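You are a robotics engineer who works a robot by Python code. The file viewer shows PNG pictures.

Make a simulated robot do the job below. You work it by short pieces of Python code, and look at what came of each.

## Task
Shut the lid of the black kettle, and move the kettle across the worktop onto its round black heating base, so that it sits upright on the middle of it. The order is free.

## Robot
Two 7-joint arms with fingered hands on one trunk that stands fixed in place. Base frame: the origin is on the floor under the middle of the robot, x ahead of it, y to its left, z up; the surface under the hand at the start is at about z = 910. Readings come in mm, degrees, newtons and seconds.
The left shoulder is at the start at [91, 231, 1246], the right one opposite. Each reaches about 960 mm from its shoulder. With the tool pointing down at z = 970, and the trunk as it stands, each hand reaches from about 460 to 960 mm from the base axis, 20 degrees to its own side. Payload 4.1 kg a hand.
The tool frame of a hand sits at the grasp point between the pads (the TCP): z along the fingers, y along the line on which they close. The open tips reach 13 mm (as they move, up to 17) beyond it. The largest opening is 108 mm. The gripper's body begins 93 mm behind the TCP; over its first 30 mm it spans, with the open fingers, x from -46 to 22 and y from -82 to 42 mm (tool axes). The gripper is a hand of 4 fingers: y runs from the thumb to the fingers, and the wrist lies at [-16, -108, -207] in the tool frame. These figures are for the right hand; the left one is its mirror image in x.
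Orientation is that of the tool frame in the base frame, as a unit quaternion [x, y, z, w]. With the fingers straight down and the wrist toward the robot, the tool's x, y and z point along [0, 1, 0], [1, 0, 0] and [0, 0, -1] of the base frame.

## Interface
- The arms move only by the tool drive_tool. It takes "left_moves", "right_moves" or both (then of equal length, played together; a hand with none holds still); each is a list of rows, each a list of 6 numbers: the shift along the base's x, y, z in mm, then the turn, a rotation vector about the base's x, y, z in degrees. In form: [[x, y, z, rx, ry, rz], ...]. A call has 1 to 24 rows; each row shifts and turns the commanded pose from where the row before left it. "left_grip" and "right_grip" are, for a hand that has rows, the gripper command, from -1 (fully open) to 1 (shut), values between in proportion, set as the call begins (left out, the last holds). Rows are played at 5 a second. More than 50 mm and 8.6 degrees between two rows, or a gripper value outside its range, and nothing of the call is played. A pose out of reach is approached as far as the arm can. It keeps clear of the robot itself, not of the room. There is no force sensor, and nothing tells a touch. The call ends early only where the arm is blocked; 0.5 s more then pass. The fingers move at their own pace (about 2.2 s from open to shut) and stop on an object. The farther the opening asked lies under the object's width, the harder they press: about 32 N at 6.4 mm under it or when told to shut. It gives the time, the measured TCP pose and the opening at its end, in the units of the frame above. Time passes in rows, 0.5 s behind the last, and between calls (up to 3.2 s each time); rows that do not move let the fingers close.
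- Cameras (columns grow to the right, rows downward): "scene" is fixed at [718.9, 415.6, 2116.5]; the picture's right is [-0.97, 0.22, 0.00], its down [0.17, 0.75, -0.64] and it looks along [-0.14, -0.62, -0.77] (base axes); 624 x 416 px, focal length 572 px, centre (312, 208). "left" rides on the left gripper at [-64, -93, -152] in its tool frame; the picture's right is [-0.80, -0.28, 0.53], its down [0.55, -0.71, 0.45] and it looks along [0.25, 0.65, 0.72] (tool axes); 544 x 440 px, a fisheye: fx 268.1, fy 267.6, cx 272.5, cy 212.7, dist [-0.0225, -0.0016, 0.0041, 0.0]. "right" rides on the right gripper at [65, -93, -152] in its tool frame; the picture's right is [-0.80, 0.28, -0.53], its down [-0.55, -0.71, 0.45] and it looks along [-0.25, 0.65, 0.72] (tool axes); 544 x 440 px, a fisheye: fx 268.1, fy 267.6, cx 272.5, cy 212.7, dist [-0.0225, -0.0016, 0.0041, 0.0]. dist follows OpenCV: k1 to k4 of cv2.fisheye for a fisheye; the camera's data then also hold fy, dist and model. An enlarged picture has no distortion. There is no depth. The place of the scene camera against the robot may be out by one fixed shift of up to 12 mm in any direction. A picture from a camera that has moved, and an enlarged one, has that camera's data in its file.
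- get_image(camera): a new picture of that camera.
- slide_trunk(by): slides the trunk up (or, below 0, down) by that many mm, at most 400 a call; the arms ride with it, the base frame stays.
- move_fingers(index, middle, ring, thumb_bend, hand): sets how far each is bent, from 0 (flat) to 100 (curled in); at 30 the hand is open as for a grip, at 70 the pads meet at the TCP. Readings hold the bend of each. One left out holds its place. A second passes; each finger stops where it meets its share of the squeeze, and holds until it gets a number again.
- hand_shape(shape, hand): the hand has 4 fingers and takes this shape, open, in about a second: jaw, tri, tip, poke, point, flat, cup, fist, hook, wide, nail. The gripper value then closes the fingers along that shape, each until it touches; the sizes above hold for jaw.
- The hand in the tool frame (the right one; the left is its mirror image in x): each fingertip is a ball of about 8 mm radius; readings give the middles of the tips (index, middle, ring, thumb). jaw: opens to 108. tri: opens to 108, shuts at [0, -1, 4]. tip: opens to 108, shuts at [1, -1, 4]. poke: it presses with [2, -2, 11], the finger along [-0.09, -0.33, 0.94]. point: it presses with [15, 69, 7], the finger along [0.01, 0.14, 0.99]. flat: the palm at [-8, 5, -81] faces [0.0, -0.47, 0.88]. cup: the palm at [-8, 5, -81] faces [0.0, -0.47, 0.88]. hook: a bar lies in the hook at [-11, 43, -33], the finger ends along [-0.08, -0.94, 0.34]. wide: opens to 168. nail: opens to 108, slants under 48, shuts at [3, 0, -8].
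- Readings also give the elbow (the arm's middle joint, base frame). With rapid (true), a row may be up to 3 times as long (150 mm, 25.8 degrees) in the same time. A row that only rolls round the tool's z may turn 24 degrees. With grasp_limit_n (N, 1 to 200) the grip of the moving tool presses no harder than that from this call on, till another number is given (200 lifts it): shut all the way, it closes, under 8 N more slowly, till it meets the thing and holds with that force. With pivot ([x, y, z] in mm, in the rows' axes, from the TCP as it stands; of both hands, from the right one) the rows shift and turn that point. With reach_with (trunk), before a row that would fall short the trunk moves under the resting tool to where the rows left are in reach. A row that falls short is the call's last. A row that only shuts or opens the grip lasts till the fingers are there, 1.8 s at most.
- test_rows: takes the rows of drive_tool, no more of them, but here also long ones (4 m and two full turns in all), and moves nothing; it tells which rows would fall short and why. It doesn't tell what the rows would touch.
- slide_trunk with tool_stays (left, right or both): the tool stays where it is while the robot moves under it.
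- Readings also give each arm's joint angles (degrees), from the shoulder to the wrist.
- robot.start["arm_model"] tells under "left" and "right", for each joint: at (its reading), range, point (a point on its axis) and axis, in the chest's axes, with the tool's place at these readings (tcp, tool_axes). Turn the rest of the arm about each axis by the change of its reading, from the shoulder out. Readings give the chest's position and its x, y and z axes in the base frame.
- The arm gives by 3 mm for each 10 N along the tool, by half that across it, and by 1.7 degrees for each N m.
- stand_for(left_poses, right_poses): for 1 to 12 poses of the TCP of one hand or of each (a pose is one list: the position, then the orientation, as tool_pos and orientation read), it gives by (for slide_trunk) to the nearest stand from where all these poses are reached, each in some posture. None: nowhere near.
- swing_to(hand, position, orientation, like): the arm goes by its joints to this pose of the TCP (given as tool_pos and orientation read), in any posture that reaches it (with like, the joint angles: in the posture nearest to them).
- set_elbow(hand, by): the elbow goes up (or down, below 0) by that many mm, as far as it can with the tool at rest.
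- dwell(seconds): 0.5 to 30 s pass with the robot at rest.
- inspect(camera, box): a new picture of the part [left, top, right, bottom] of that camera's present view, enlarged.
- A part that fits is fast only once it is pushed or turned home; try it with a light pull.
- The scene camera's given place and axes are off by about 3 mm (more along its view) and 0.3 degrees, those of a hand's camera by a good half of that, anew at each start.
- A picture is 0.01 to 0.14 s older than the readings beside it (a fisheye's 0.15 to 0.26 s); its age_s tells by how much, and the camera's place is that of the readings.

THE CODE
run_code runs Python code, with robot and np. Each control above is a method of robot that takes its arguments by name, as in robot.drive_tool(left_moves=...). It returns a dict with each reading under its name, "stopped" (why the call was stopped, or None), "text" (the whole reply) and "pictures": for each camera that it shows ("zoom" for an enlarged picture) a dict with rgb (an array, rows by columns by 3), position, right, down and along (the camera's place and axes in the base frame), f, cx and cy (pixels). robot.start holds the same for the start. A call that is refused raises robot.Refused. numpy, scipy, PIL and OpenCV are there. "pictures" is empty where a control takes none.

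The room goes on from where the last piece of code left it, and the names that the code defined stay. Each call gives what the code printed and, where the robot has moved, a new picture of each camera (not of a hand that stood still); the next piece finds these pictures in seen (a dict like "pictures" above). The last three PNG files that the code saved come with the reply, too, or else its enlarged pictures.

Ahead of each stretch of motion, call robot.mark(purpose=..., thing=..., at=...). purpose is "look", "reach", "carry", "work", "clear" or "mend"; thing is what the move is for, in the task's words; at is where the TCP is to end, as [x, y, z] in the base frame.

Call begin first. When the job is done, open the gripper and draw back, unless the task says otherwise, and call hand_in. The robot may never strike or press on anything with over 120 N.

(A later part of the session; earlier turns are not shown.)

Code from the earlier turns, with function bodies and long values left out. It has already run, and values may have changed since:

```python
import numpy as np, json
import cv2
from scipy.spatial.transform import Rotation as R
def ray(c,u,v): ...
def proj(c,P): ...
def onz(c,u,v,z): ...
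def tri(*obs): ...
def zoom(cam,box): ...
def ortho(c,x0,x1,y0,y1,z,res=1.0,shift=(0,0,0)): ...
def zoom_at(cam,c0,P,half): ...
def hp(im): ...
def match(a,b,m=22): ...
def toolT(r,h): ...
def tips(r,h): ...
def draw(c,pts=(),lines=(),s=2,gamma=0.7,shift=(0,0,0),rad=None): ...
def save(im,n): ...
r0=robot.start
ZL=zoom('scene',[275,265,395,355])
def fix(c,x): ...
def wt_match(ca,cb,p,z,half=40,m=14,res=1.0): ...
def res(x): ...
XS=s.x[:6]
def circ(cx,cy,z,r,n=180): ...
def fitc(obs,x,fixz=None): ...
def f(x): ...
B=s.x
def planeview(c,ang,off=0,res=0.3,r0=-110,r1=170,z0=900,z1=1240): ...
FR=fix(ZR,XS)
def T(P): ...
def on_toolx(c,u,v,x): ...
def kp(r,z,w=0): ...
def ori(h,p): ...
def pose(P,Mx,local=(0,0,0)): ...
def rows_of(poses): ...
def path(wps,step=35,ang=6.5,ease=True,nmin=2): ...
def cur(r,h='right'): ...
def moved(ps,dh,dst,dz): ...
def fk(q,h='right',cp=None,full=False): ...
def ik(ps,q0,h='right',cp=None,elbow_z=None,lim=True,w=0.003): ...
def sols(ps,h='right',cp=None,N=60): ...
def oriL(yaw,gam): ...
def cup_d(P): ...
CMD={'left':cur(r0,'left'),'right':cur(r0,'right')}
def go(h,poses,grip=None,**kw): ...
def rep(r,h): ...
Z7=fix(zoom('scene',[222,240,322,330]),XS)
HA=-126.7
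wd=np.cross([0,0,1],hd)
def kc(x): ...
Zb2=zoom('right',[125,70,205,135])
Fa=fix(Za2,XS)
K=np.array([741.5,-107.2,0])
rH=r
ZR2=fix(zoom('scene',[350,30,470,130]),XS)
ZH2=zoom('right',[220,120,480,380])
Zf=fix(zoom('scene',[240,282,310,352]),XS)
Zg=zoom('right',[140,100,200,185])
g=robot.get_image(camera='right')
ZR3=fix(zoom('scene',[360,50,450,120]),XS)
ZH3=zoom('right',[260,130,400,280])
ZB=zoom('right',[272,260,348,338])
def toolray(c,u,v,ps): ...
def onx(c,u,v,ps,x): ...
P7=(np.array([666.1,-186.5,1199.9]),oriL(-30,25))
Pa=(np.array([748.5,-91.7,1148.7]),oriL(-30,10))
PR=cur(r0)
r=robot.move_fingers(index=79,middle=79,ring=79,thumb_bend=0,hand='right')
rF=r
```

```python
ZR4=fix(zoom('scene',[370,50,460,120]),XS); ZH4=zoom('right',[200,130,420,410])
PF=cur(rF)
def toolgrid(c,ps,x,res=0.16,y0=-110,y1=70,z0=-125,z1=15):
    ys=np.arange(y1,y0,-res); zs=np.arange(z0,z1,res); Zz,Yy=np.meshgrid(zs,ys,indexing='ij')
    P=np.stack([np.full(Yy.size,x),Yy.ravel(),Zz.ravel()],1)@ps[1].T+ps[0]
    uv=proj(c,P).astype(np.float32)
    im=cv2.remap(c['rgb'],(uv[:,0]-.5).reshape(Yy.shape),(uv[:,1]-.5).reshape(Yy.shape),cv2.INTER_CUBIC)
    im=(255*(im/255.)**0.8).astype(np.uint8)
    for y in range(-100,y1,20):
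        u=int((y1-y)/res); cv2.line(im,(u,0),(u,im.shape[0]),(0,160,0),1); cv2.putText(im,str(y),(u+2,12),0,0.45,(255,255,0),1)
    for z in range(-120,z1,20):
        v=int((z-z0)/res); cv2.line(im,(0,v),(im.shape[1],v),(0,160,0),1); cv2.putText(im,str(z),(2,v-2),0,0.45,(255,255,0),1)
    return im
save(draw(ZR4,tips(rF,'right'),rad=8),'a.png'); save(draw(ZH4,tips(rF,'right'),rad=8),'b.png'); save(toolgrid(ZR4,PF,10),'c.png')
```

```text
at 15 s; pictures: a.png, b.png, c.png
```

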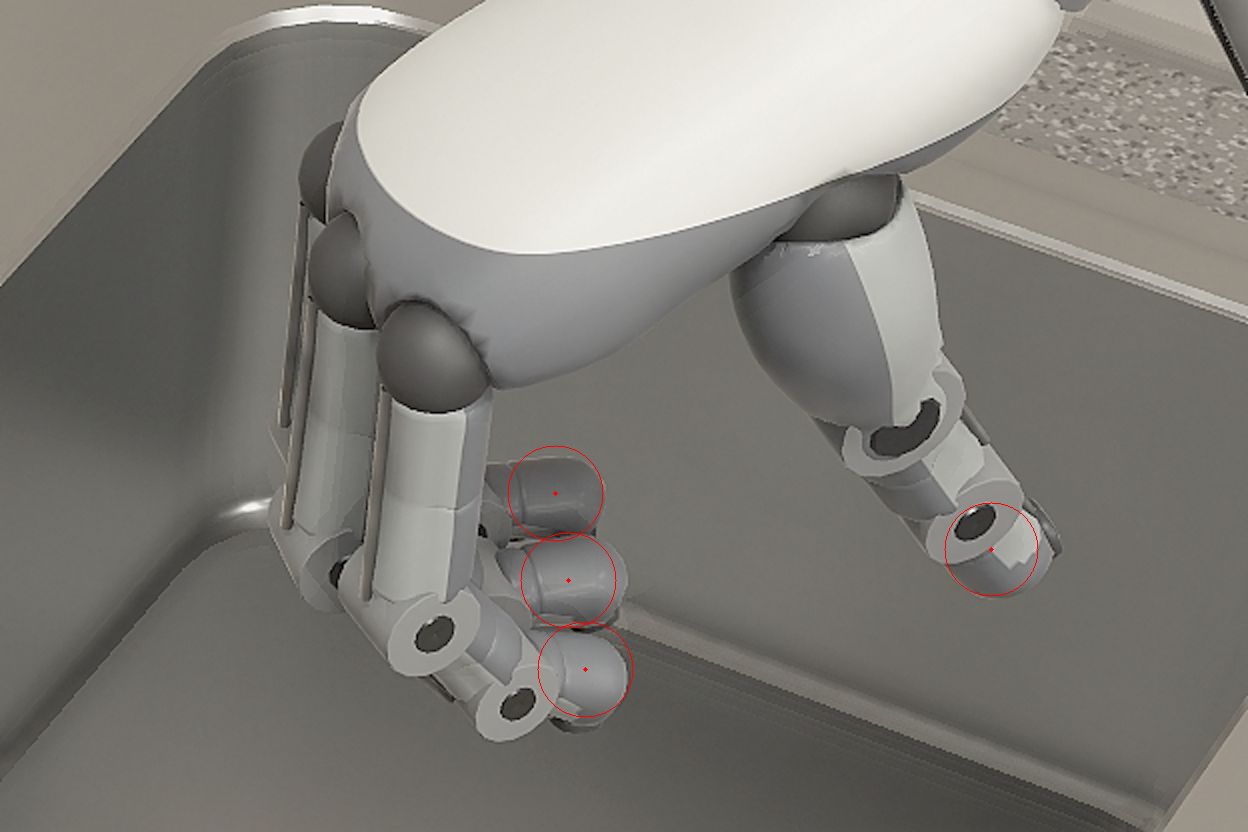

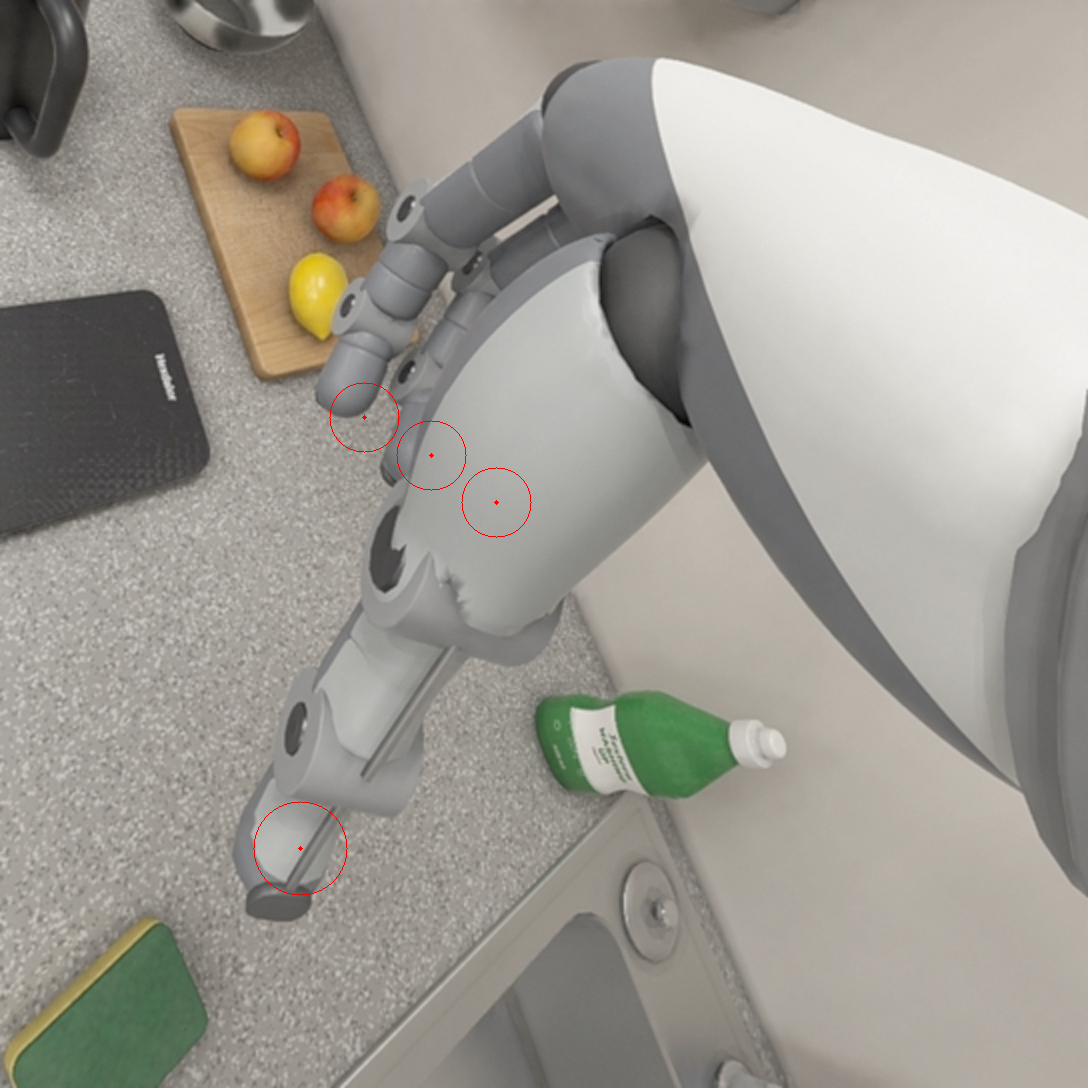

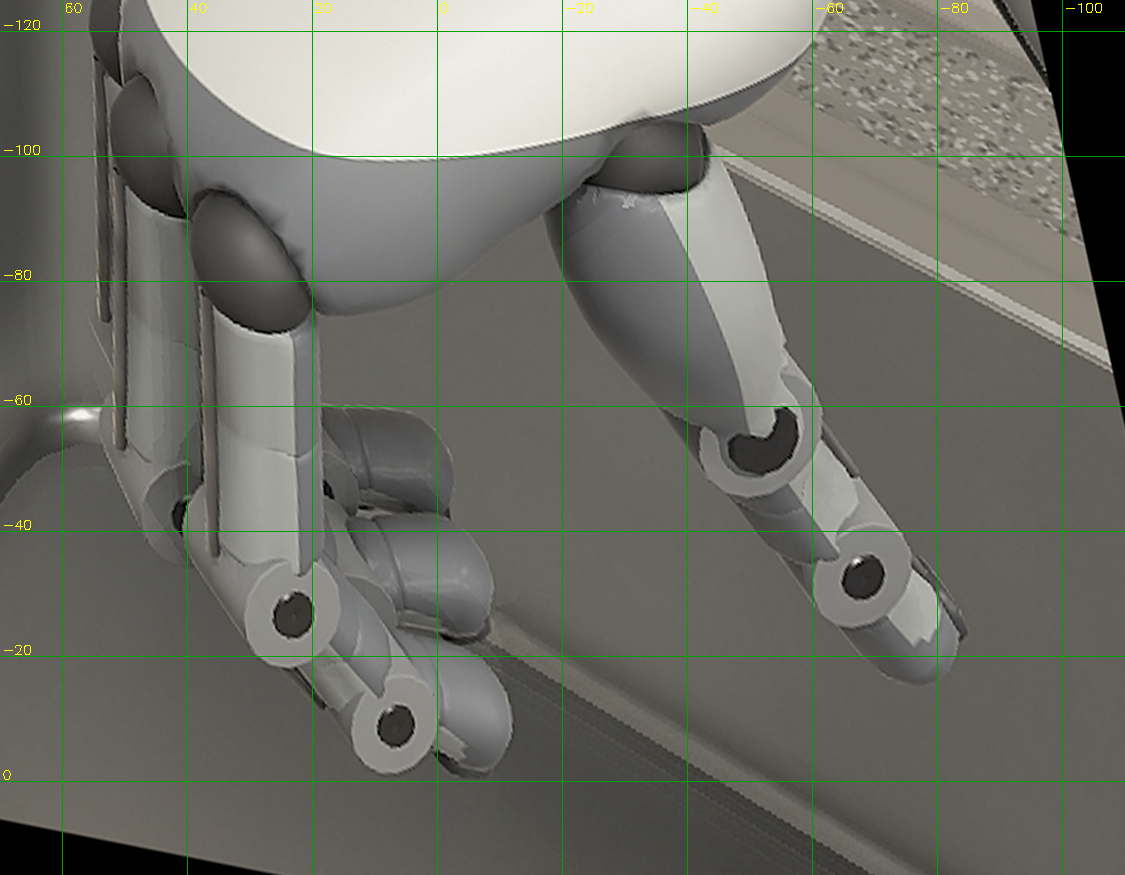

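```python
MG=R.from_rotvec(wd*np.radians(4)).as_matrix()@ori(HA+180-15,0)
print('tool z',MG[:,2].round(2),'x',MG[:,0].round(2), MG[2,2])
HPt=kp(120.3,1058)
def gp(y,z,dz=0):
    ps=pose(HPt,MG,(8,y,z)); ref=pose(HPt,MG,(8,8.5,-58)); ps[0][2]=ref[0][2]+dz; return ps
grasp=gp(8.5,-58)
HP=np.array([[6,-8,-16],[-28,-12,-19],[-10,-83,-8],[-10,36,-33],[-28,30,-36],[25,40,-85],[-45,40,-85],[65,-93,-152],[-16,-108,-207],[-16,-76,-163]],float)
def ket_d(W):
    d=W-K; rr=np.hypot(d[:,0],d[:,1]); body=np.hypot(np.maximum(rr-70,0),np.maximum(W[:,2]-1137,0))
    hp_=np.array([kp(*x) for x in [(60,1087),(92,1089),(110,1083),(120,1062),(122,1020),(125,980)]])
    return min(body.min(),np.linalg.norm(W[:,None]-hp_[None],axis=2).min()-10)
q0=np.array(rF['right_joint angles'])
sw=gp(-45,85,25)
qg,e,el=ik(sw,[60,65,-95,115,-35,-70,-145],elbow_z=1190); print(sw[0],qg,e,el)
for u in np.linspace(0,1,11):
    p_,M_,pts=fk(q0+(qg-q0)*u,full=True); W=HP@M_.T+p_
    print('  ',p_,'cup',round(cup_d(W)),'kettle',round(ket_d(W)),'minz',W[:,2].min().round(),'left',np.linalg.norm(W-CMD['left'][0],axis=1).min().round())
q=qg
for ps in [gp(-45,30),gp(-30,-38),grasp,moved(grasp,0,K,60),moved(grasp,-30,(K+[B[0],B[1],0])/2+[-60,30,0],80),moved(grasp,-65,B,60),moved(grasp,-65,B,12)]:
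    q,e,el=ik(ps,q); print(q,round(e,1),el)
```

```text
tool z [0.8 0.6 0.1] x [-0.  -0.1  1. ] 0.06737957954030593
[ 631.3 -291.  1079.1] [  47.5   79.7  -85.1  120.1  -46.5  -64.3 -138.3] 0.0001740711474295758 [ 239.1 -588.2 1190. ]
   [ 354.3 -387.  1368.7] cup 245 kettle 463 minz 1377.0 left 502.0
   [ 411.7 -352.8 1342.6] cup 191 kettle 399 minz 1343.0 left 457.0
   [ 460.8 -317.2 1319.8] cup 140 kettle 342 minz 1312.0 left 405.0
   [ 503.  -284.1 1300.6] cup 100 kettle 290 minz 1285.0 left 362.0
   [ 539.8 -257.6 1283.2] cup 85 kettle 246 minz 1261.0 left 329.0
   [ 572.3 -240.  1264.8] cup 92 kettle 203 minz 1239.0 left 307.0
   [ 600.7 -232.7 1241.6] cup 93 kettle 163 minz 1215.0 left 285.0
   [ 623.4 -235.3 1211. ] cup 120 kettle 125 minz 1184.0 left 275.0
   [ 637.9 -247.  1172.2] cup 165 kettle 94 minz 1133.0 left 280.0
   [ 641.3 -266.  1126.8] cup 217 kettle 81 minz 1079.0 left 300.0
   [ 631.3 -291.  1079.1] cup 271 kettle 90 minz 1028.0 left 332.0
[  49.8   70.4  -85.4  112.3  -44.5  -64.4 -140.5] 0.0 [ 282.8 -560.1 1154.7]
[  54.2   61.   -85.3  106.1  -39.4  -65.4 -145.2] 0.0 [ 331.2 -519.2 1132.8]
[  55.    56.1  -85.8  107.8  -37.4  -70.5 -149.6] 0.0 [ 350.  -495.9 1117.7]
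[  59.4   59.4  -83.8  113.9  -30.7  -71.2 -154.3] 0.0 [ 353.  -504.8 1151.5]
[  46.    91.7  -86.5  136.6  -30.2  -93.9 -144.1] 0.0 [ 183.  -608.7 1243.3]
[  42.7  100.1  -86.4  108.7   -8.7  -87.2 -130.3] 0.0 [ 139.6 -613.7 1280.2]
[  40.    95.4  -88.2  104.7  -10.7  -88.6 -126.5] 0.0 [ 155.4 -614.3 1251.6]
at 15 s; pictures: none, as the robot has not moved
```

```python
robot.mark(purpose='reach',thing='handle of the black kettle',at=[float(v) for v in grasp[0]])
r=robot.swing_to(hand='right',position=[float(v) for v in sw[0]],orientation=[float(v) for v in R.from_matrix(sw[1]).as_quat()],like=[float(v) for v in qg])
CMD['right']=sw; rep(r,'right'); rS=r; print(r['time_s'])
```

```text
stopped None pos [ 632.1 -291.  1078.5] err [ 0.8  0.  -0.6] rot err [-0.1 -0.1  0. ]
 q [44.5, 79.3, -82.1, 120.3, -47.3, -64.0, -139.6] elbow [230.8, -590.3, 1185.2] chest [4.1, -2.1, 1222.4]
 tips [[5.4, -12.3, -12.9], [-10.7, -8.2, -15.3], [-28.3, -11.6, -18.8], [-10.0, -83.2, -8.5]] bend [79.0, 79.0, 79.0, 0.0] w 58.4
18.4
at 18 s; pictures: scene, right
```

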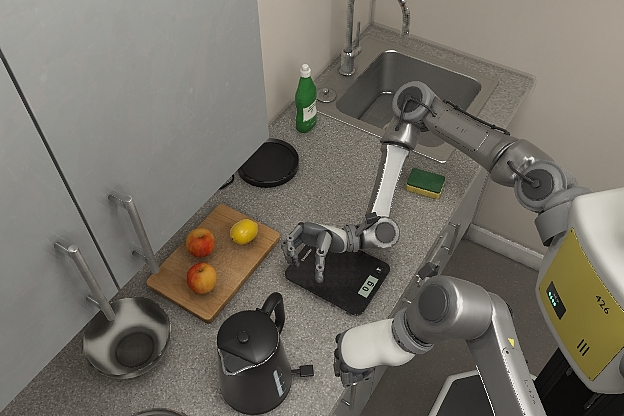

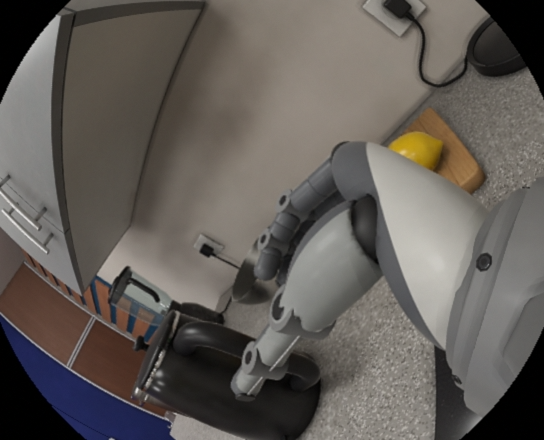

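```python
HC=[(60,1087),(92,1089),(110,1083),(120,1062),(125,980),(120,960),(105,952),(75,945)]
hl=[kp(*x) for x in HC]
Zh=zoom('right',[120,280,340,440]); Zi=fix(zoom('scene',[255,205,400,335]),XS); Zj=zoom('left',[390,80,540,230])
save(draw(Zh,[],[hl,circ(K[0],K[1],1106,59)],gamma=0.55),'a.png'); save(draw(Zi,tips(rS,'right'),[hl],rad=8),'b.png'); save(draw(Zj,tips(rS,'right'),[hl],rad=8),'c.png')
```

```text
at 18 s; pictures: a.png, b.png, c.png
```

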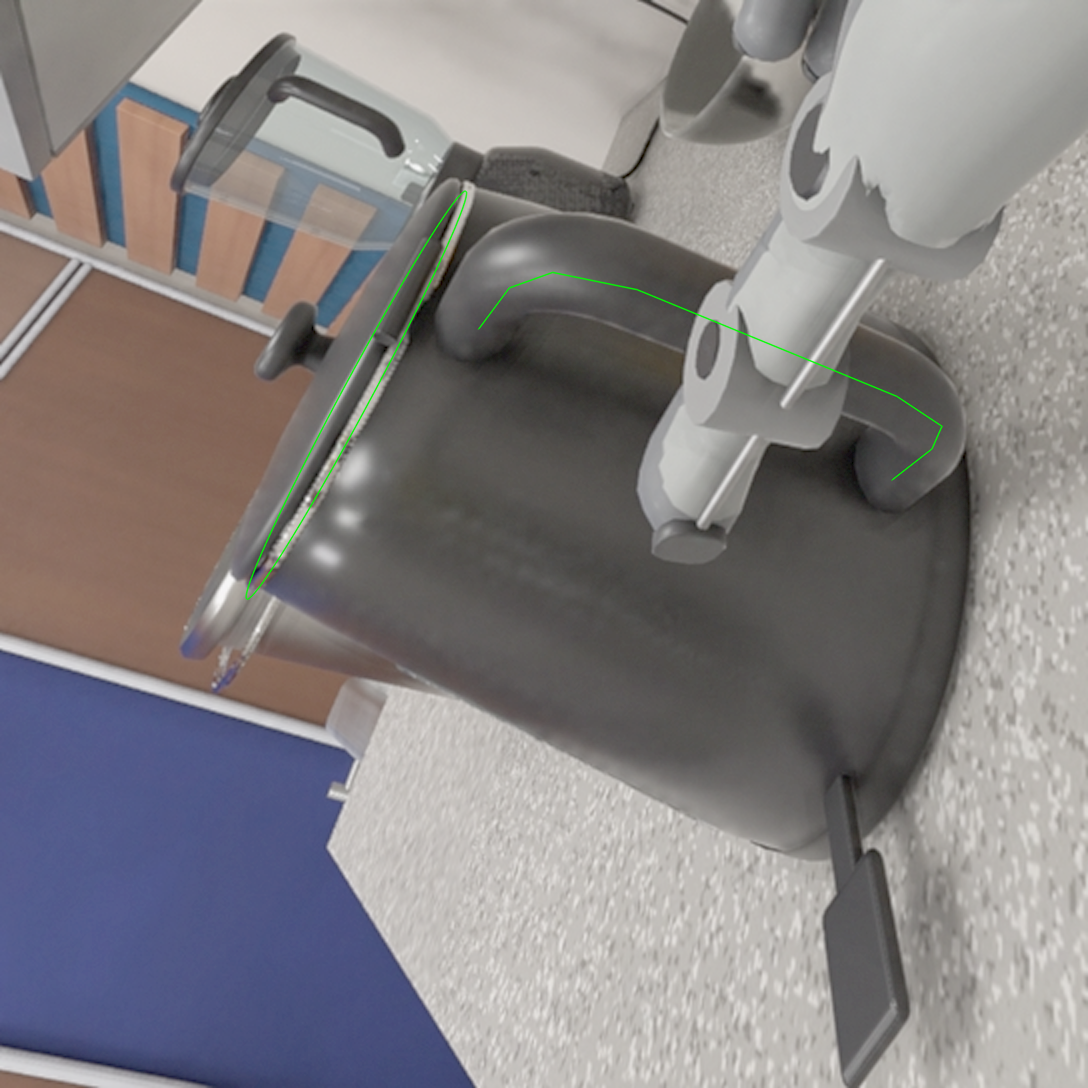

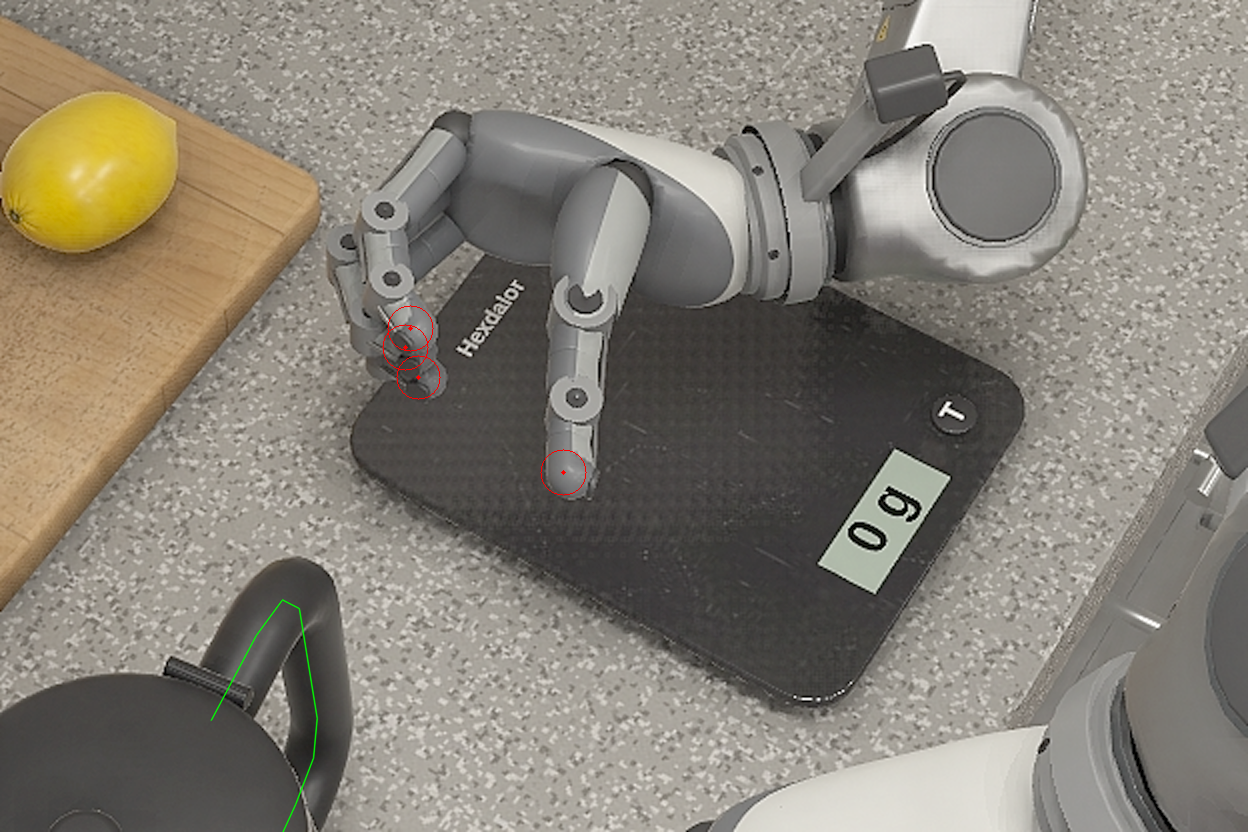

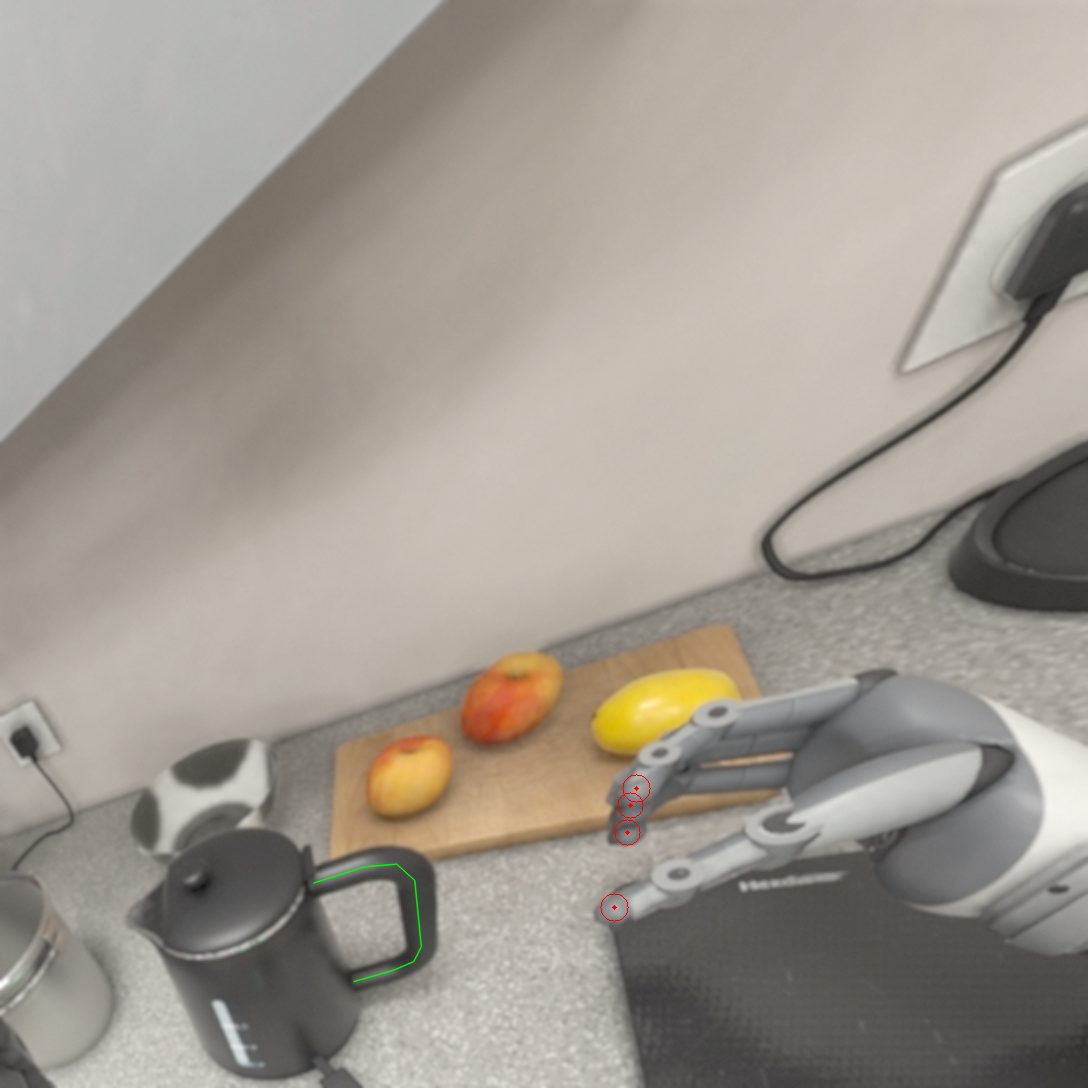

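```python
r=robot.move_fingers(index=82,middle=82,ring=82,hand='right'); rF2=r
print(r['right_fingertips'],r['right_bend'])
ft=np.array(r['right_fingertips'])
hp_=np.array([kp(*x) for x in HC]); hs=np.vstack([np.linspace(a,b,20) for a,b in zip(hp_[:-1],hp_[1:])])
def seg(a,b,rad,n=6): return [(np.array(a)+(np.array(b)-np.array(a))*u,rad) for u in np.linspace(0,1,n)]
caps={'index':seg((12,31,-85),(9,27,-36),9)+seg((9,27,-36),(7,5,-20),9)+seg((7,5,-20),ft[0],9),
      'middle':seg((-10,36,-87),(-10,35,-34),9)+seg((-10,35,-34),(-10,7,-20),9)+seg((-10,7,-20),ft[1],9),
      'ring':seg((-30,31,-85),(-29,29,-37),9)+seg((-29,29,-37),(-28,3,-24),9)+seg((-28,3,-24),ft[2],9),
      'thumb':seg((8,-32,-95),(2,-44,-70),15)+seg((2,-44,-70),(0,-53,-55),11)+seg((0,-53,-55),ft[3],9)}
def clear(ps):
    o={}
    for k,v in caps.items():
        W=np.array([a for a,b in v])@ps[1].T+ps[0]; rad=np.array([b for a,b in v])
        dh=(np.linalg.norm(W[:,None]-hs[None],axis=2).min(1)-rad-10.5).min()
        db=(np.hypot(*(W-K)[:,:2].T)-(59+(1105-W[:,2])*19/187)-rad).min()
        o[k]=(round(dh,1).item(),round(db,1).item())
    return o
wp=[CMD['right'],gp(-47,25,4),gp(-44,-15),gp(-34,-38),gp(-16,-52),grasp]
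ps=path(wp[:3],step=28,ease=False)[:-1]+path(wp[2:],step=13,ease=False)
for x in ps: print(((HPt-x[0])@x[1]),clear(x))
```

```text
[[5.9, -14.1, -18.9], [-10.5, -12.7, -22.5], [-28.1, -14.7, -26.9], [-10.0, -83.2, -8.5]] [82.0, 82.0, 82.0, 0.0]
[-27.5 -44.4  82.6] {'index': (91.0, 158.1), 'middle': (91.6, 159.1), 'ring': (93.0, 159.8), 'thumb': (80.9, 136.9)}
[-14.9 -46.3  59.4] {'index': (67.4, 134.5), 'middle': (68.9, 135.5), 'ring': (70.0, 136.1), 'thumb': (57.9, 111.7)}
[ -5.5 -46.9  35.3] {'index': (44.9, 110.6), 'middle': (46.6, 111.6), 'ring': (47.2, 112.0), 'thumb': (36.9, 86.3)}
[  0.4 -46.2  10.5] {'index': (24.5, 86.6), 'middle': (26.1, 87.6), 'ring': (25.8, 87.8), 'thumb': (21.8, 60.7)}
[  4.2 -43.9 -15.3] {'index': (10.6, 61.9), 'middle': (11.7, 62.9), 'ring': (9.6, 62.9), 'thumb': (9.9, 34.8)}
[  5.1 -40.8 -27.9] {'index': (8.7, 49.2), 'middle': (9.1, 50.2), 'ring': (6.0, 50.1), 'thumb': (5.5, 22.4)}
[  5.9 -34.5 -37.7] {'index': (8.1, 37.5), 'middle': (7.9, 38.5), 'ring': (4.5, 38.5), 'thumb': (3.5, 13.7)}
[  6.5 -25.  -45.2] {'index': (8.0, 26.6), 'middle': (7.8, 27.6), 'ring': (4.8, 27.8), 'thumb': (5.4, 9.1)}
[  7.2 -15.3 -52.5] {'index': (11.8, 16.0), 'middle': (12.6, 17.0), 'ring': (10.4, 17.4), 'thumb': (7.9, 6.1)}
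[  7.7  -4.3 -56.8] {'index': (9.8, 8.4), 'middle': (17.6, 9.4), 'ring': (13.8, 10.1), 'thumb': (15.9, 8.3)}
[  8.    8.5 -58. ] {'index': (0.9, 4.9), 'middle': (7.3, 5.8), 'ring': (1.1, 6.7), 'thumb': (26.9, 15.4)}
at 19 s; pictures: scene
```

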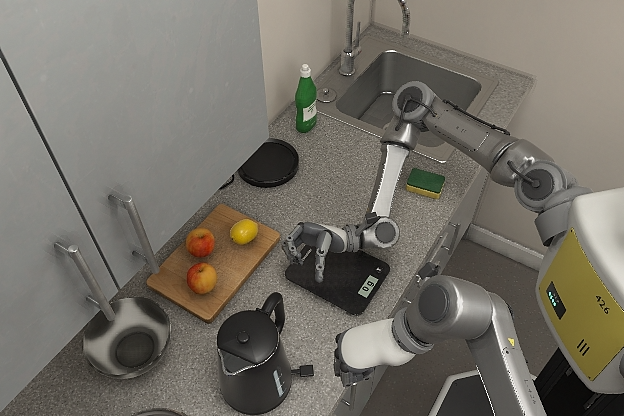

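```python
ps=path(wp[:3],step=28,ease=False)[:-1]+path(wp[2:],step=11,ease=False)
print(robot.test_rows(right_moves=rows_of(ps))['text'][:80])
r=go('right',ps); rG=r
print('handle in tool',(HPt-cur(r)[0])@cur(r)[1])
Zk=fix(zoom('scene',[235,262,345,352]),XS); Zl=zoom('left',[385,110,485,210]); Zm=zoom('right',[170,130,390,350])
save(draw(Zk,tips(r,'right'),[hl],rad=8,gamma=0.6),'a.png'); save(draw(Zl,[],[hl],gamma=0.6),'b.png'); save(draw(Zm,[],[hl],gamma=0.6),'c.png')
```

```text
every row is in reach
right fingertips at the last pose, as now bent (base frame
stopped None pos [ 710.9 -160.5 1054.9] err [0.8 0.2 0.8] rot err [-0.1 -0.2  0. ]
 q [53.2, 55.8, -83.5, 108.4, -38.2, -70.3, -151.5] elbow [344.8, -497.2, 1111.0] chest [5.1, -0.9, 1219.0]
 tips [[5.1, -13.7, -19.7], [-10.5, -12.7, -22.5], [-28.1, -14.7, -26.9], [-10.0, -83.2, -8.5]] bend [82.0, 82.0, 82.0, 0.0] w 56.5
handle in tool [  7.3   8.2 -58.8]
at 22 s; pictures: scene, right, a.png, b.png, c.png
```

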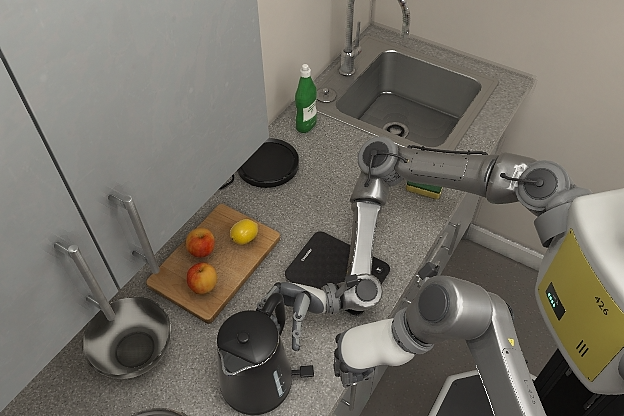

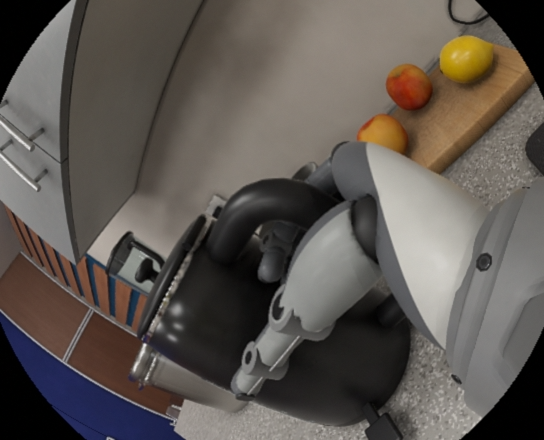

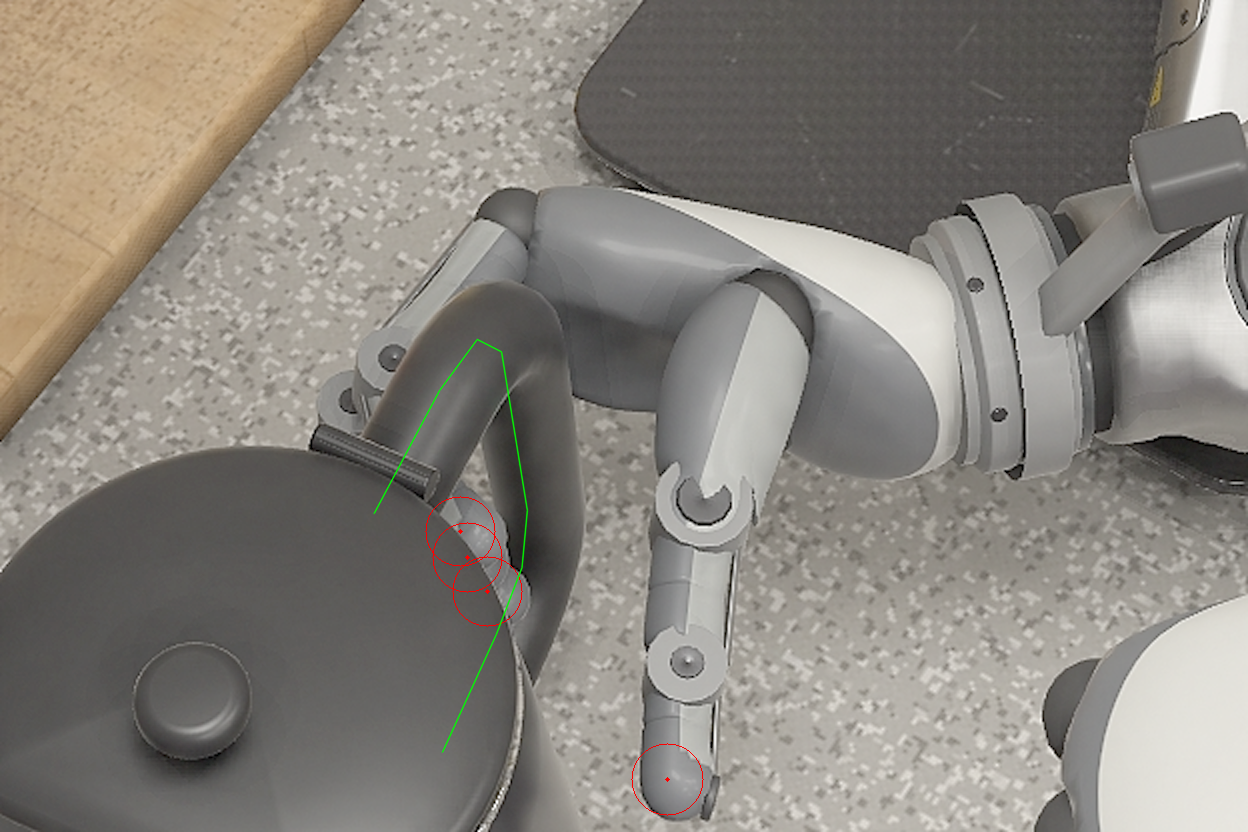

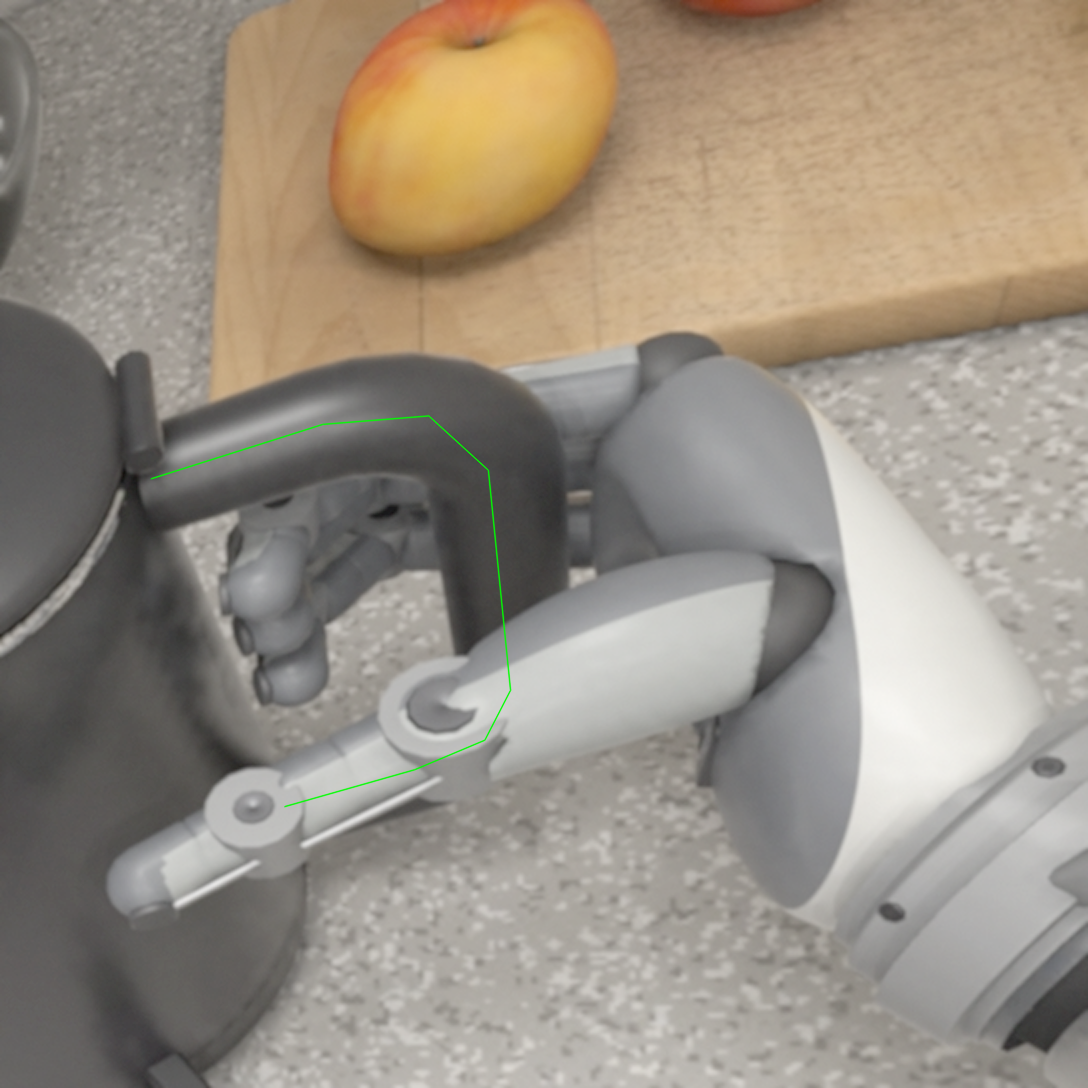

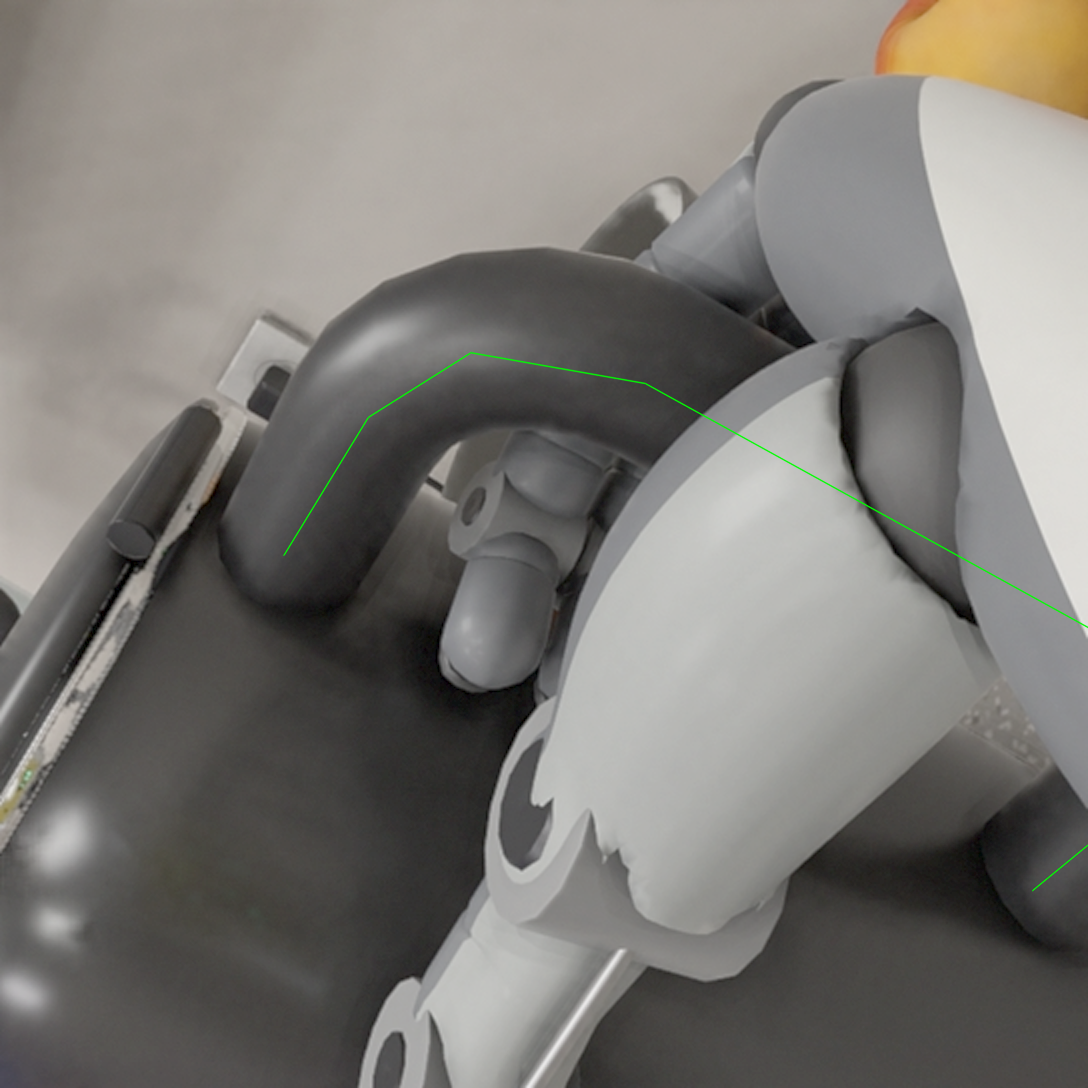

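```python
r=robot.move_fingers(index=100,middle=100,ring=100,hand='right'); rG2=r; rep(r,'right')
Zk=fix(zoom('scene',[235,262,345,352]),XS); Zl=zoom('left',[385,110,485,210]); Zm=zoom('right',[170,130,390,350])
save(draw(Zk,tips(r,'right'),[hl],rad=8,gamma=0.6),'a.png'); save(draw(Zl,[],[hl],gamma=0.6),'b.png'); save(draw(Zm,[],[hl],gamma=0.6),'c.png')
```

```text
stopped None pos [ 711.3 -159.6 1053.4] err [ 1.2  1.1 -0.7] rot err [-0.  -0.1 -0.1]
 q [53.2, 55.6, -83.4, 108.2, -38.2, -70.5, -151.5] elbow [343.6, -496.7, 1110.8] chest [5.8, -0.8, 1218.8]
 tips [[4.7, -18.3, -29.1], [-10.5, -10.8, -60.2], [-26.4, -20.7, -58.5], [-10.0, -83.2, -8.5]] bend [85.0, 98.0, 95.0, 0.0] w 53.8
at 24 s; pictures: scene, a.png, b.png, c.png
```

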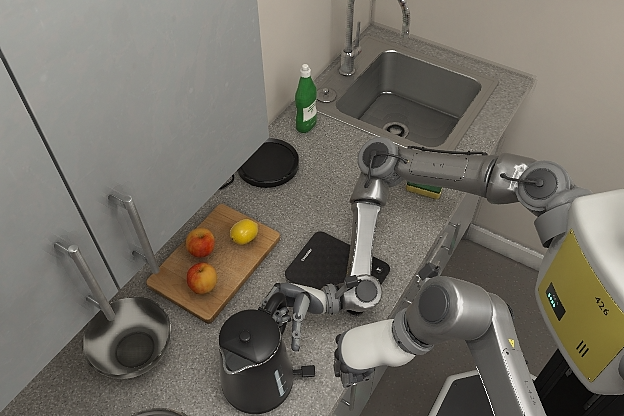

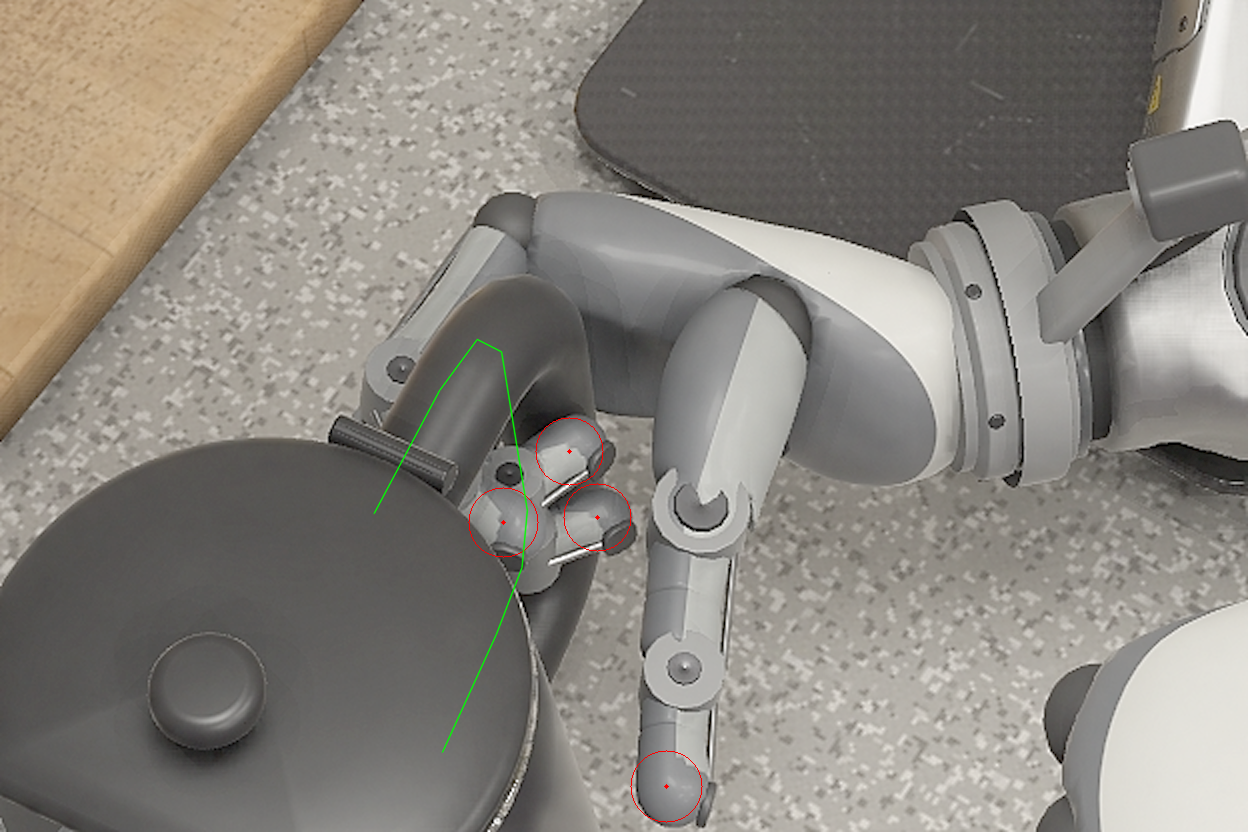

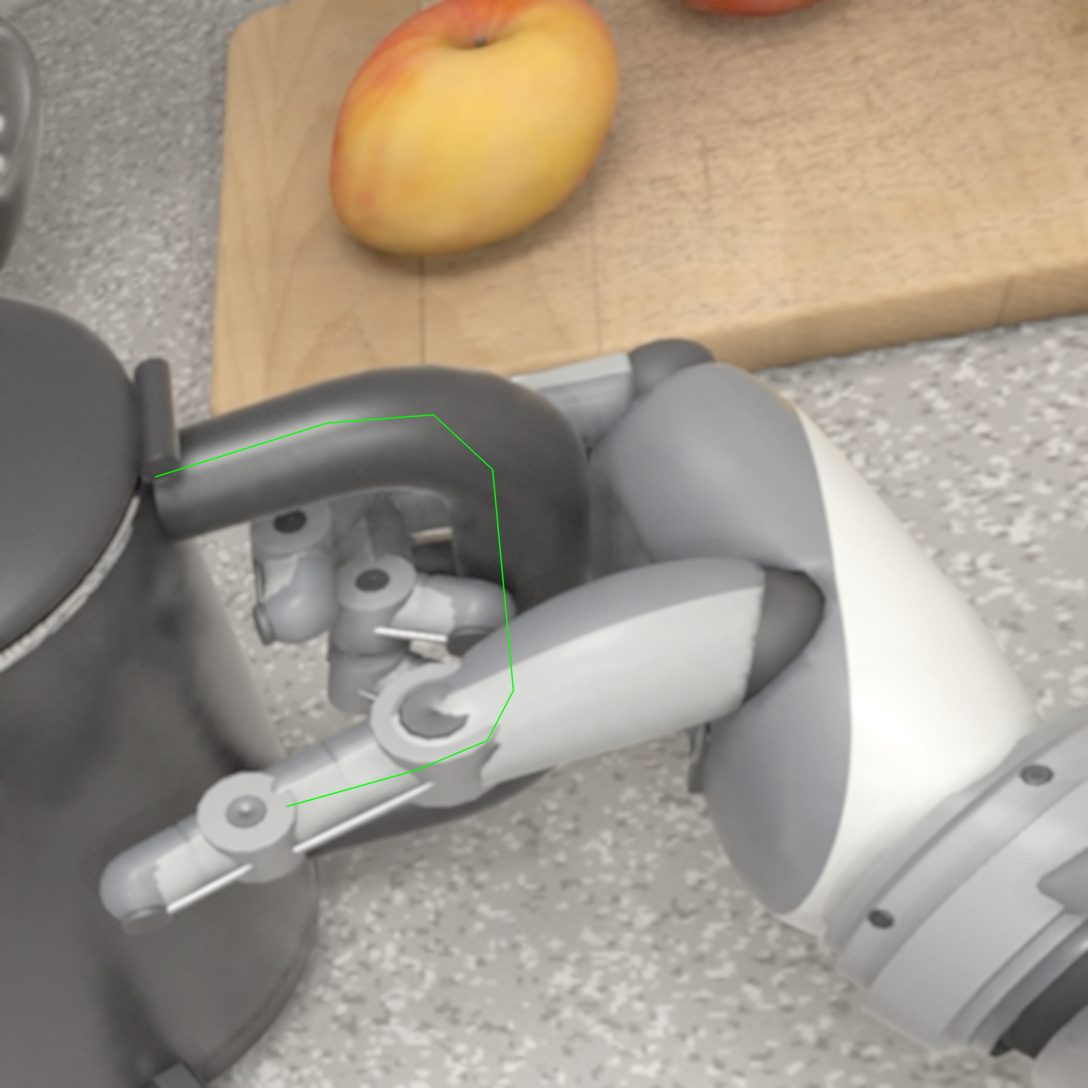

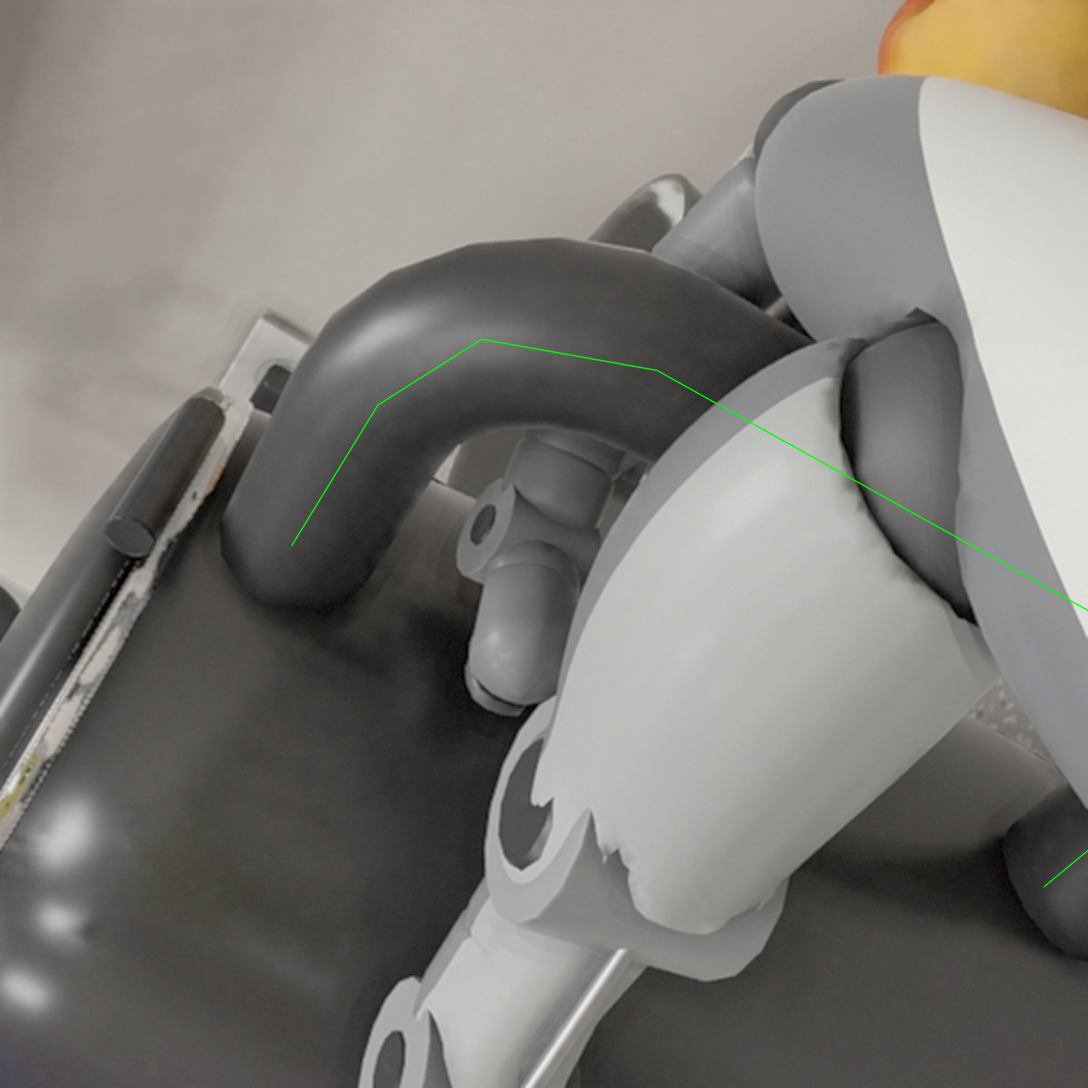

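```python
G0=robot.get_image(camera='right')['pictures']['right']
p_,M_=CMD['right']
ps=[(p_+[0,0,dz],M_) for dz in (0,3,8,15,23,30,35)]
plc=moved(grasp,-65,B,12)
robot.mark(purpose='carry',thing='black kettle',at=[float(v) for v in plc[0]])
r=go('right',ps); rU=r
Zk=fix(zoom('scene',[200,270,345,416]),XS); Zl=zoom('left',[310,90,480,260]); Zm=zoom('right',[170,130,390,350])
save(draw(Zk,gamma=0.6),'a.png'); save(draw(Zl,gamma=0.6),'b.png'); save(draw(Zm,gamma=0.6),'c.png')
```

```text
stopped None pos [ 710.  -160.1 1088. ] err [-0.1  0.6 -1.1] rot err [-0.1 -0.1  0. ]
 q [55.3, 57.8, -82.1, 112.2, -34.5, -70.8, -154.4] elbow [345.8, -502.1, 1131.2] chest [6.2, -0.7, 1217.7]
 tips [[4.2, -18.9, -31.2], [-10.2, -7.8, -61.2], [-27.3, -18.8, -57.8], [-10.0, -83.2, -8.5]] bend [86.0, 99.0, 95.0, 0.0] w 54.2
at 26 s; pictures: scene, right, a.png, b.png, c.png
```

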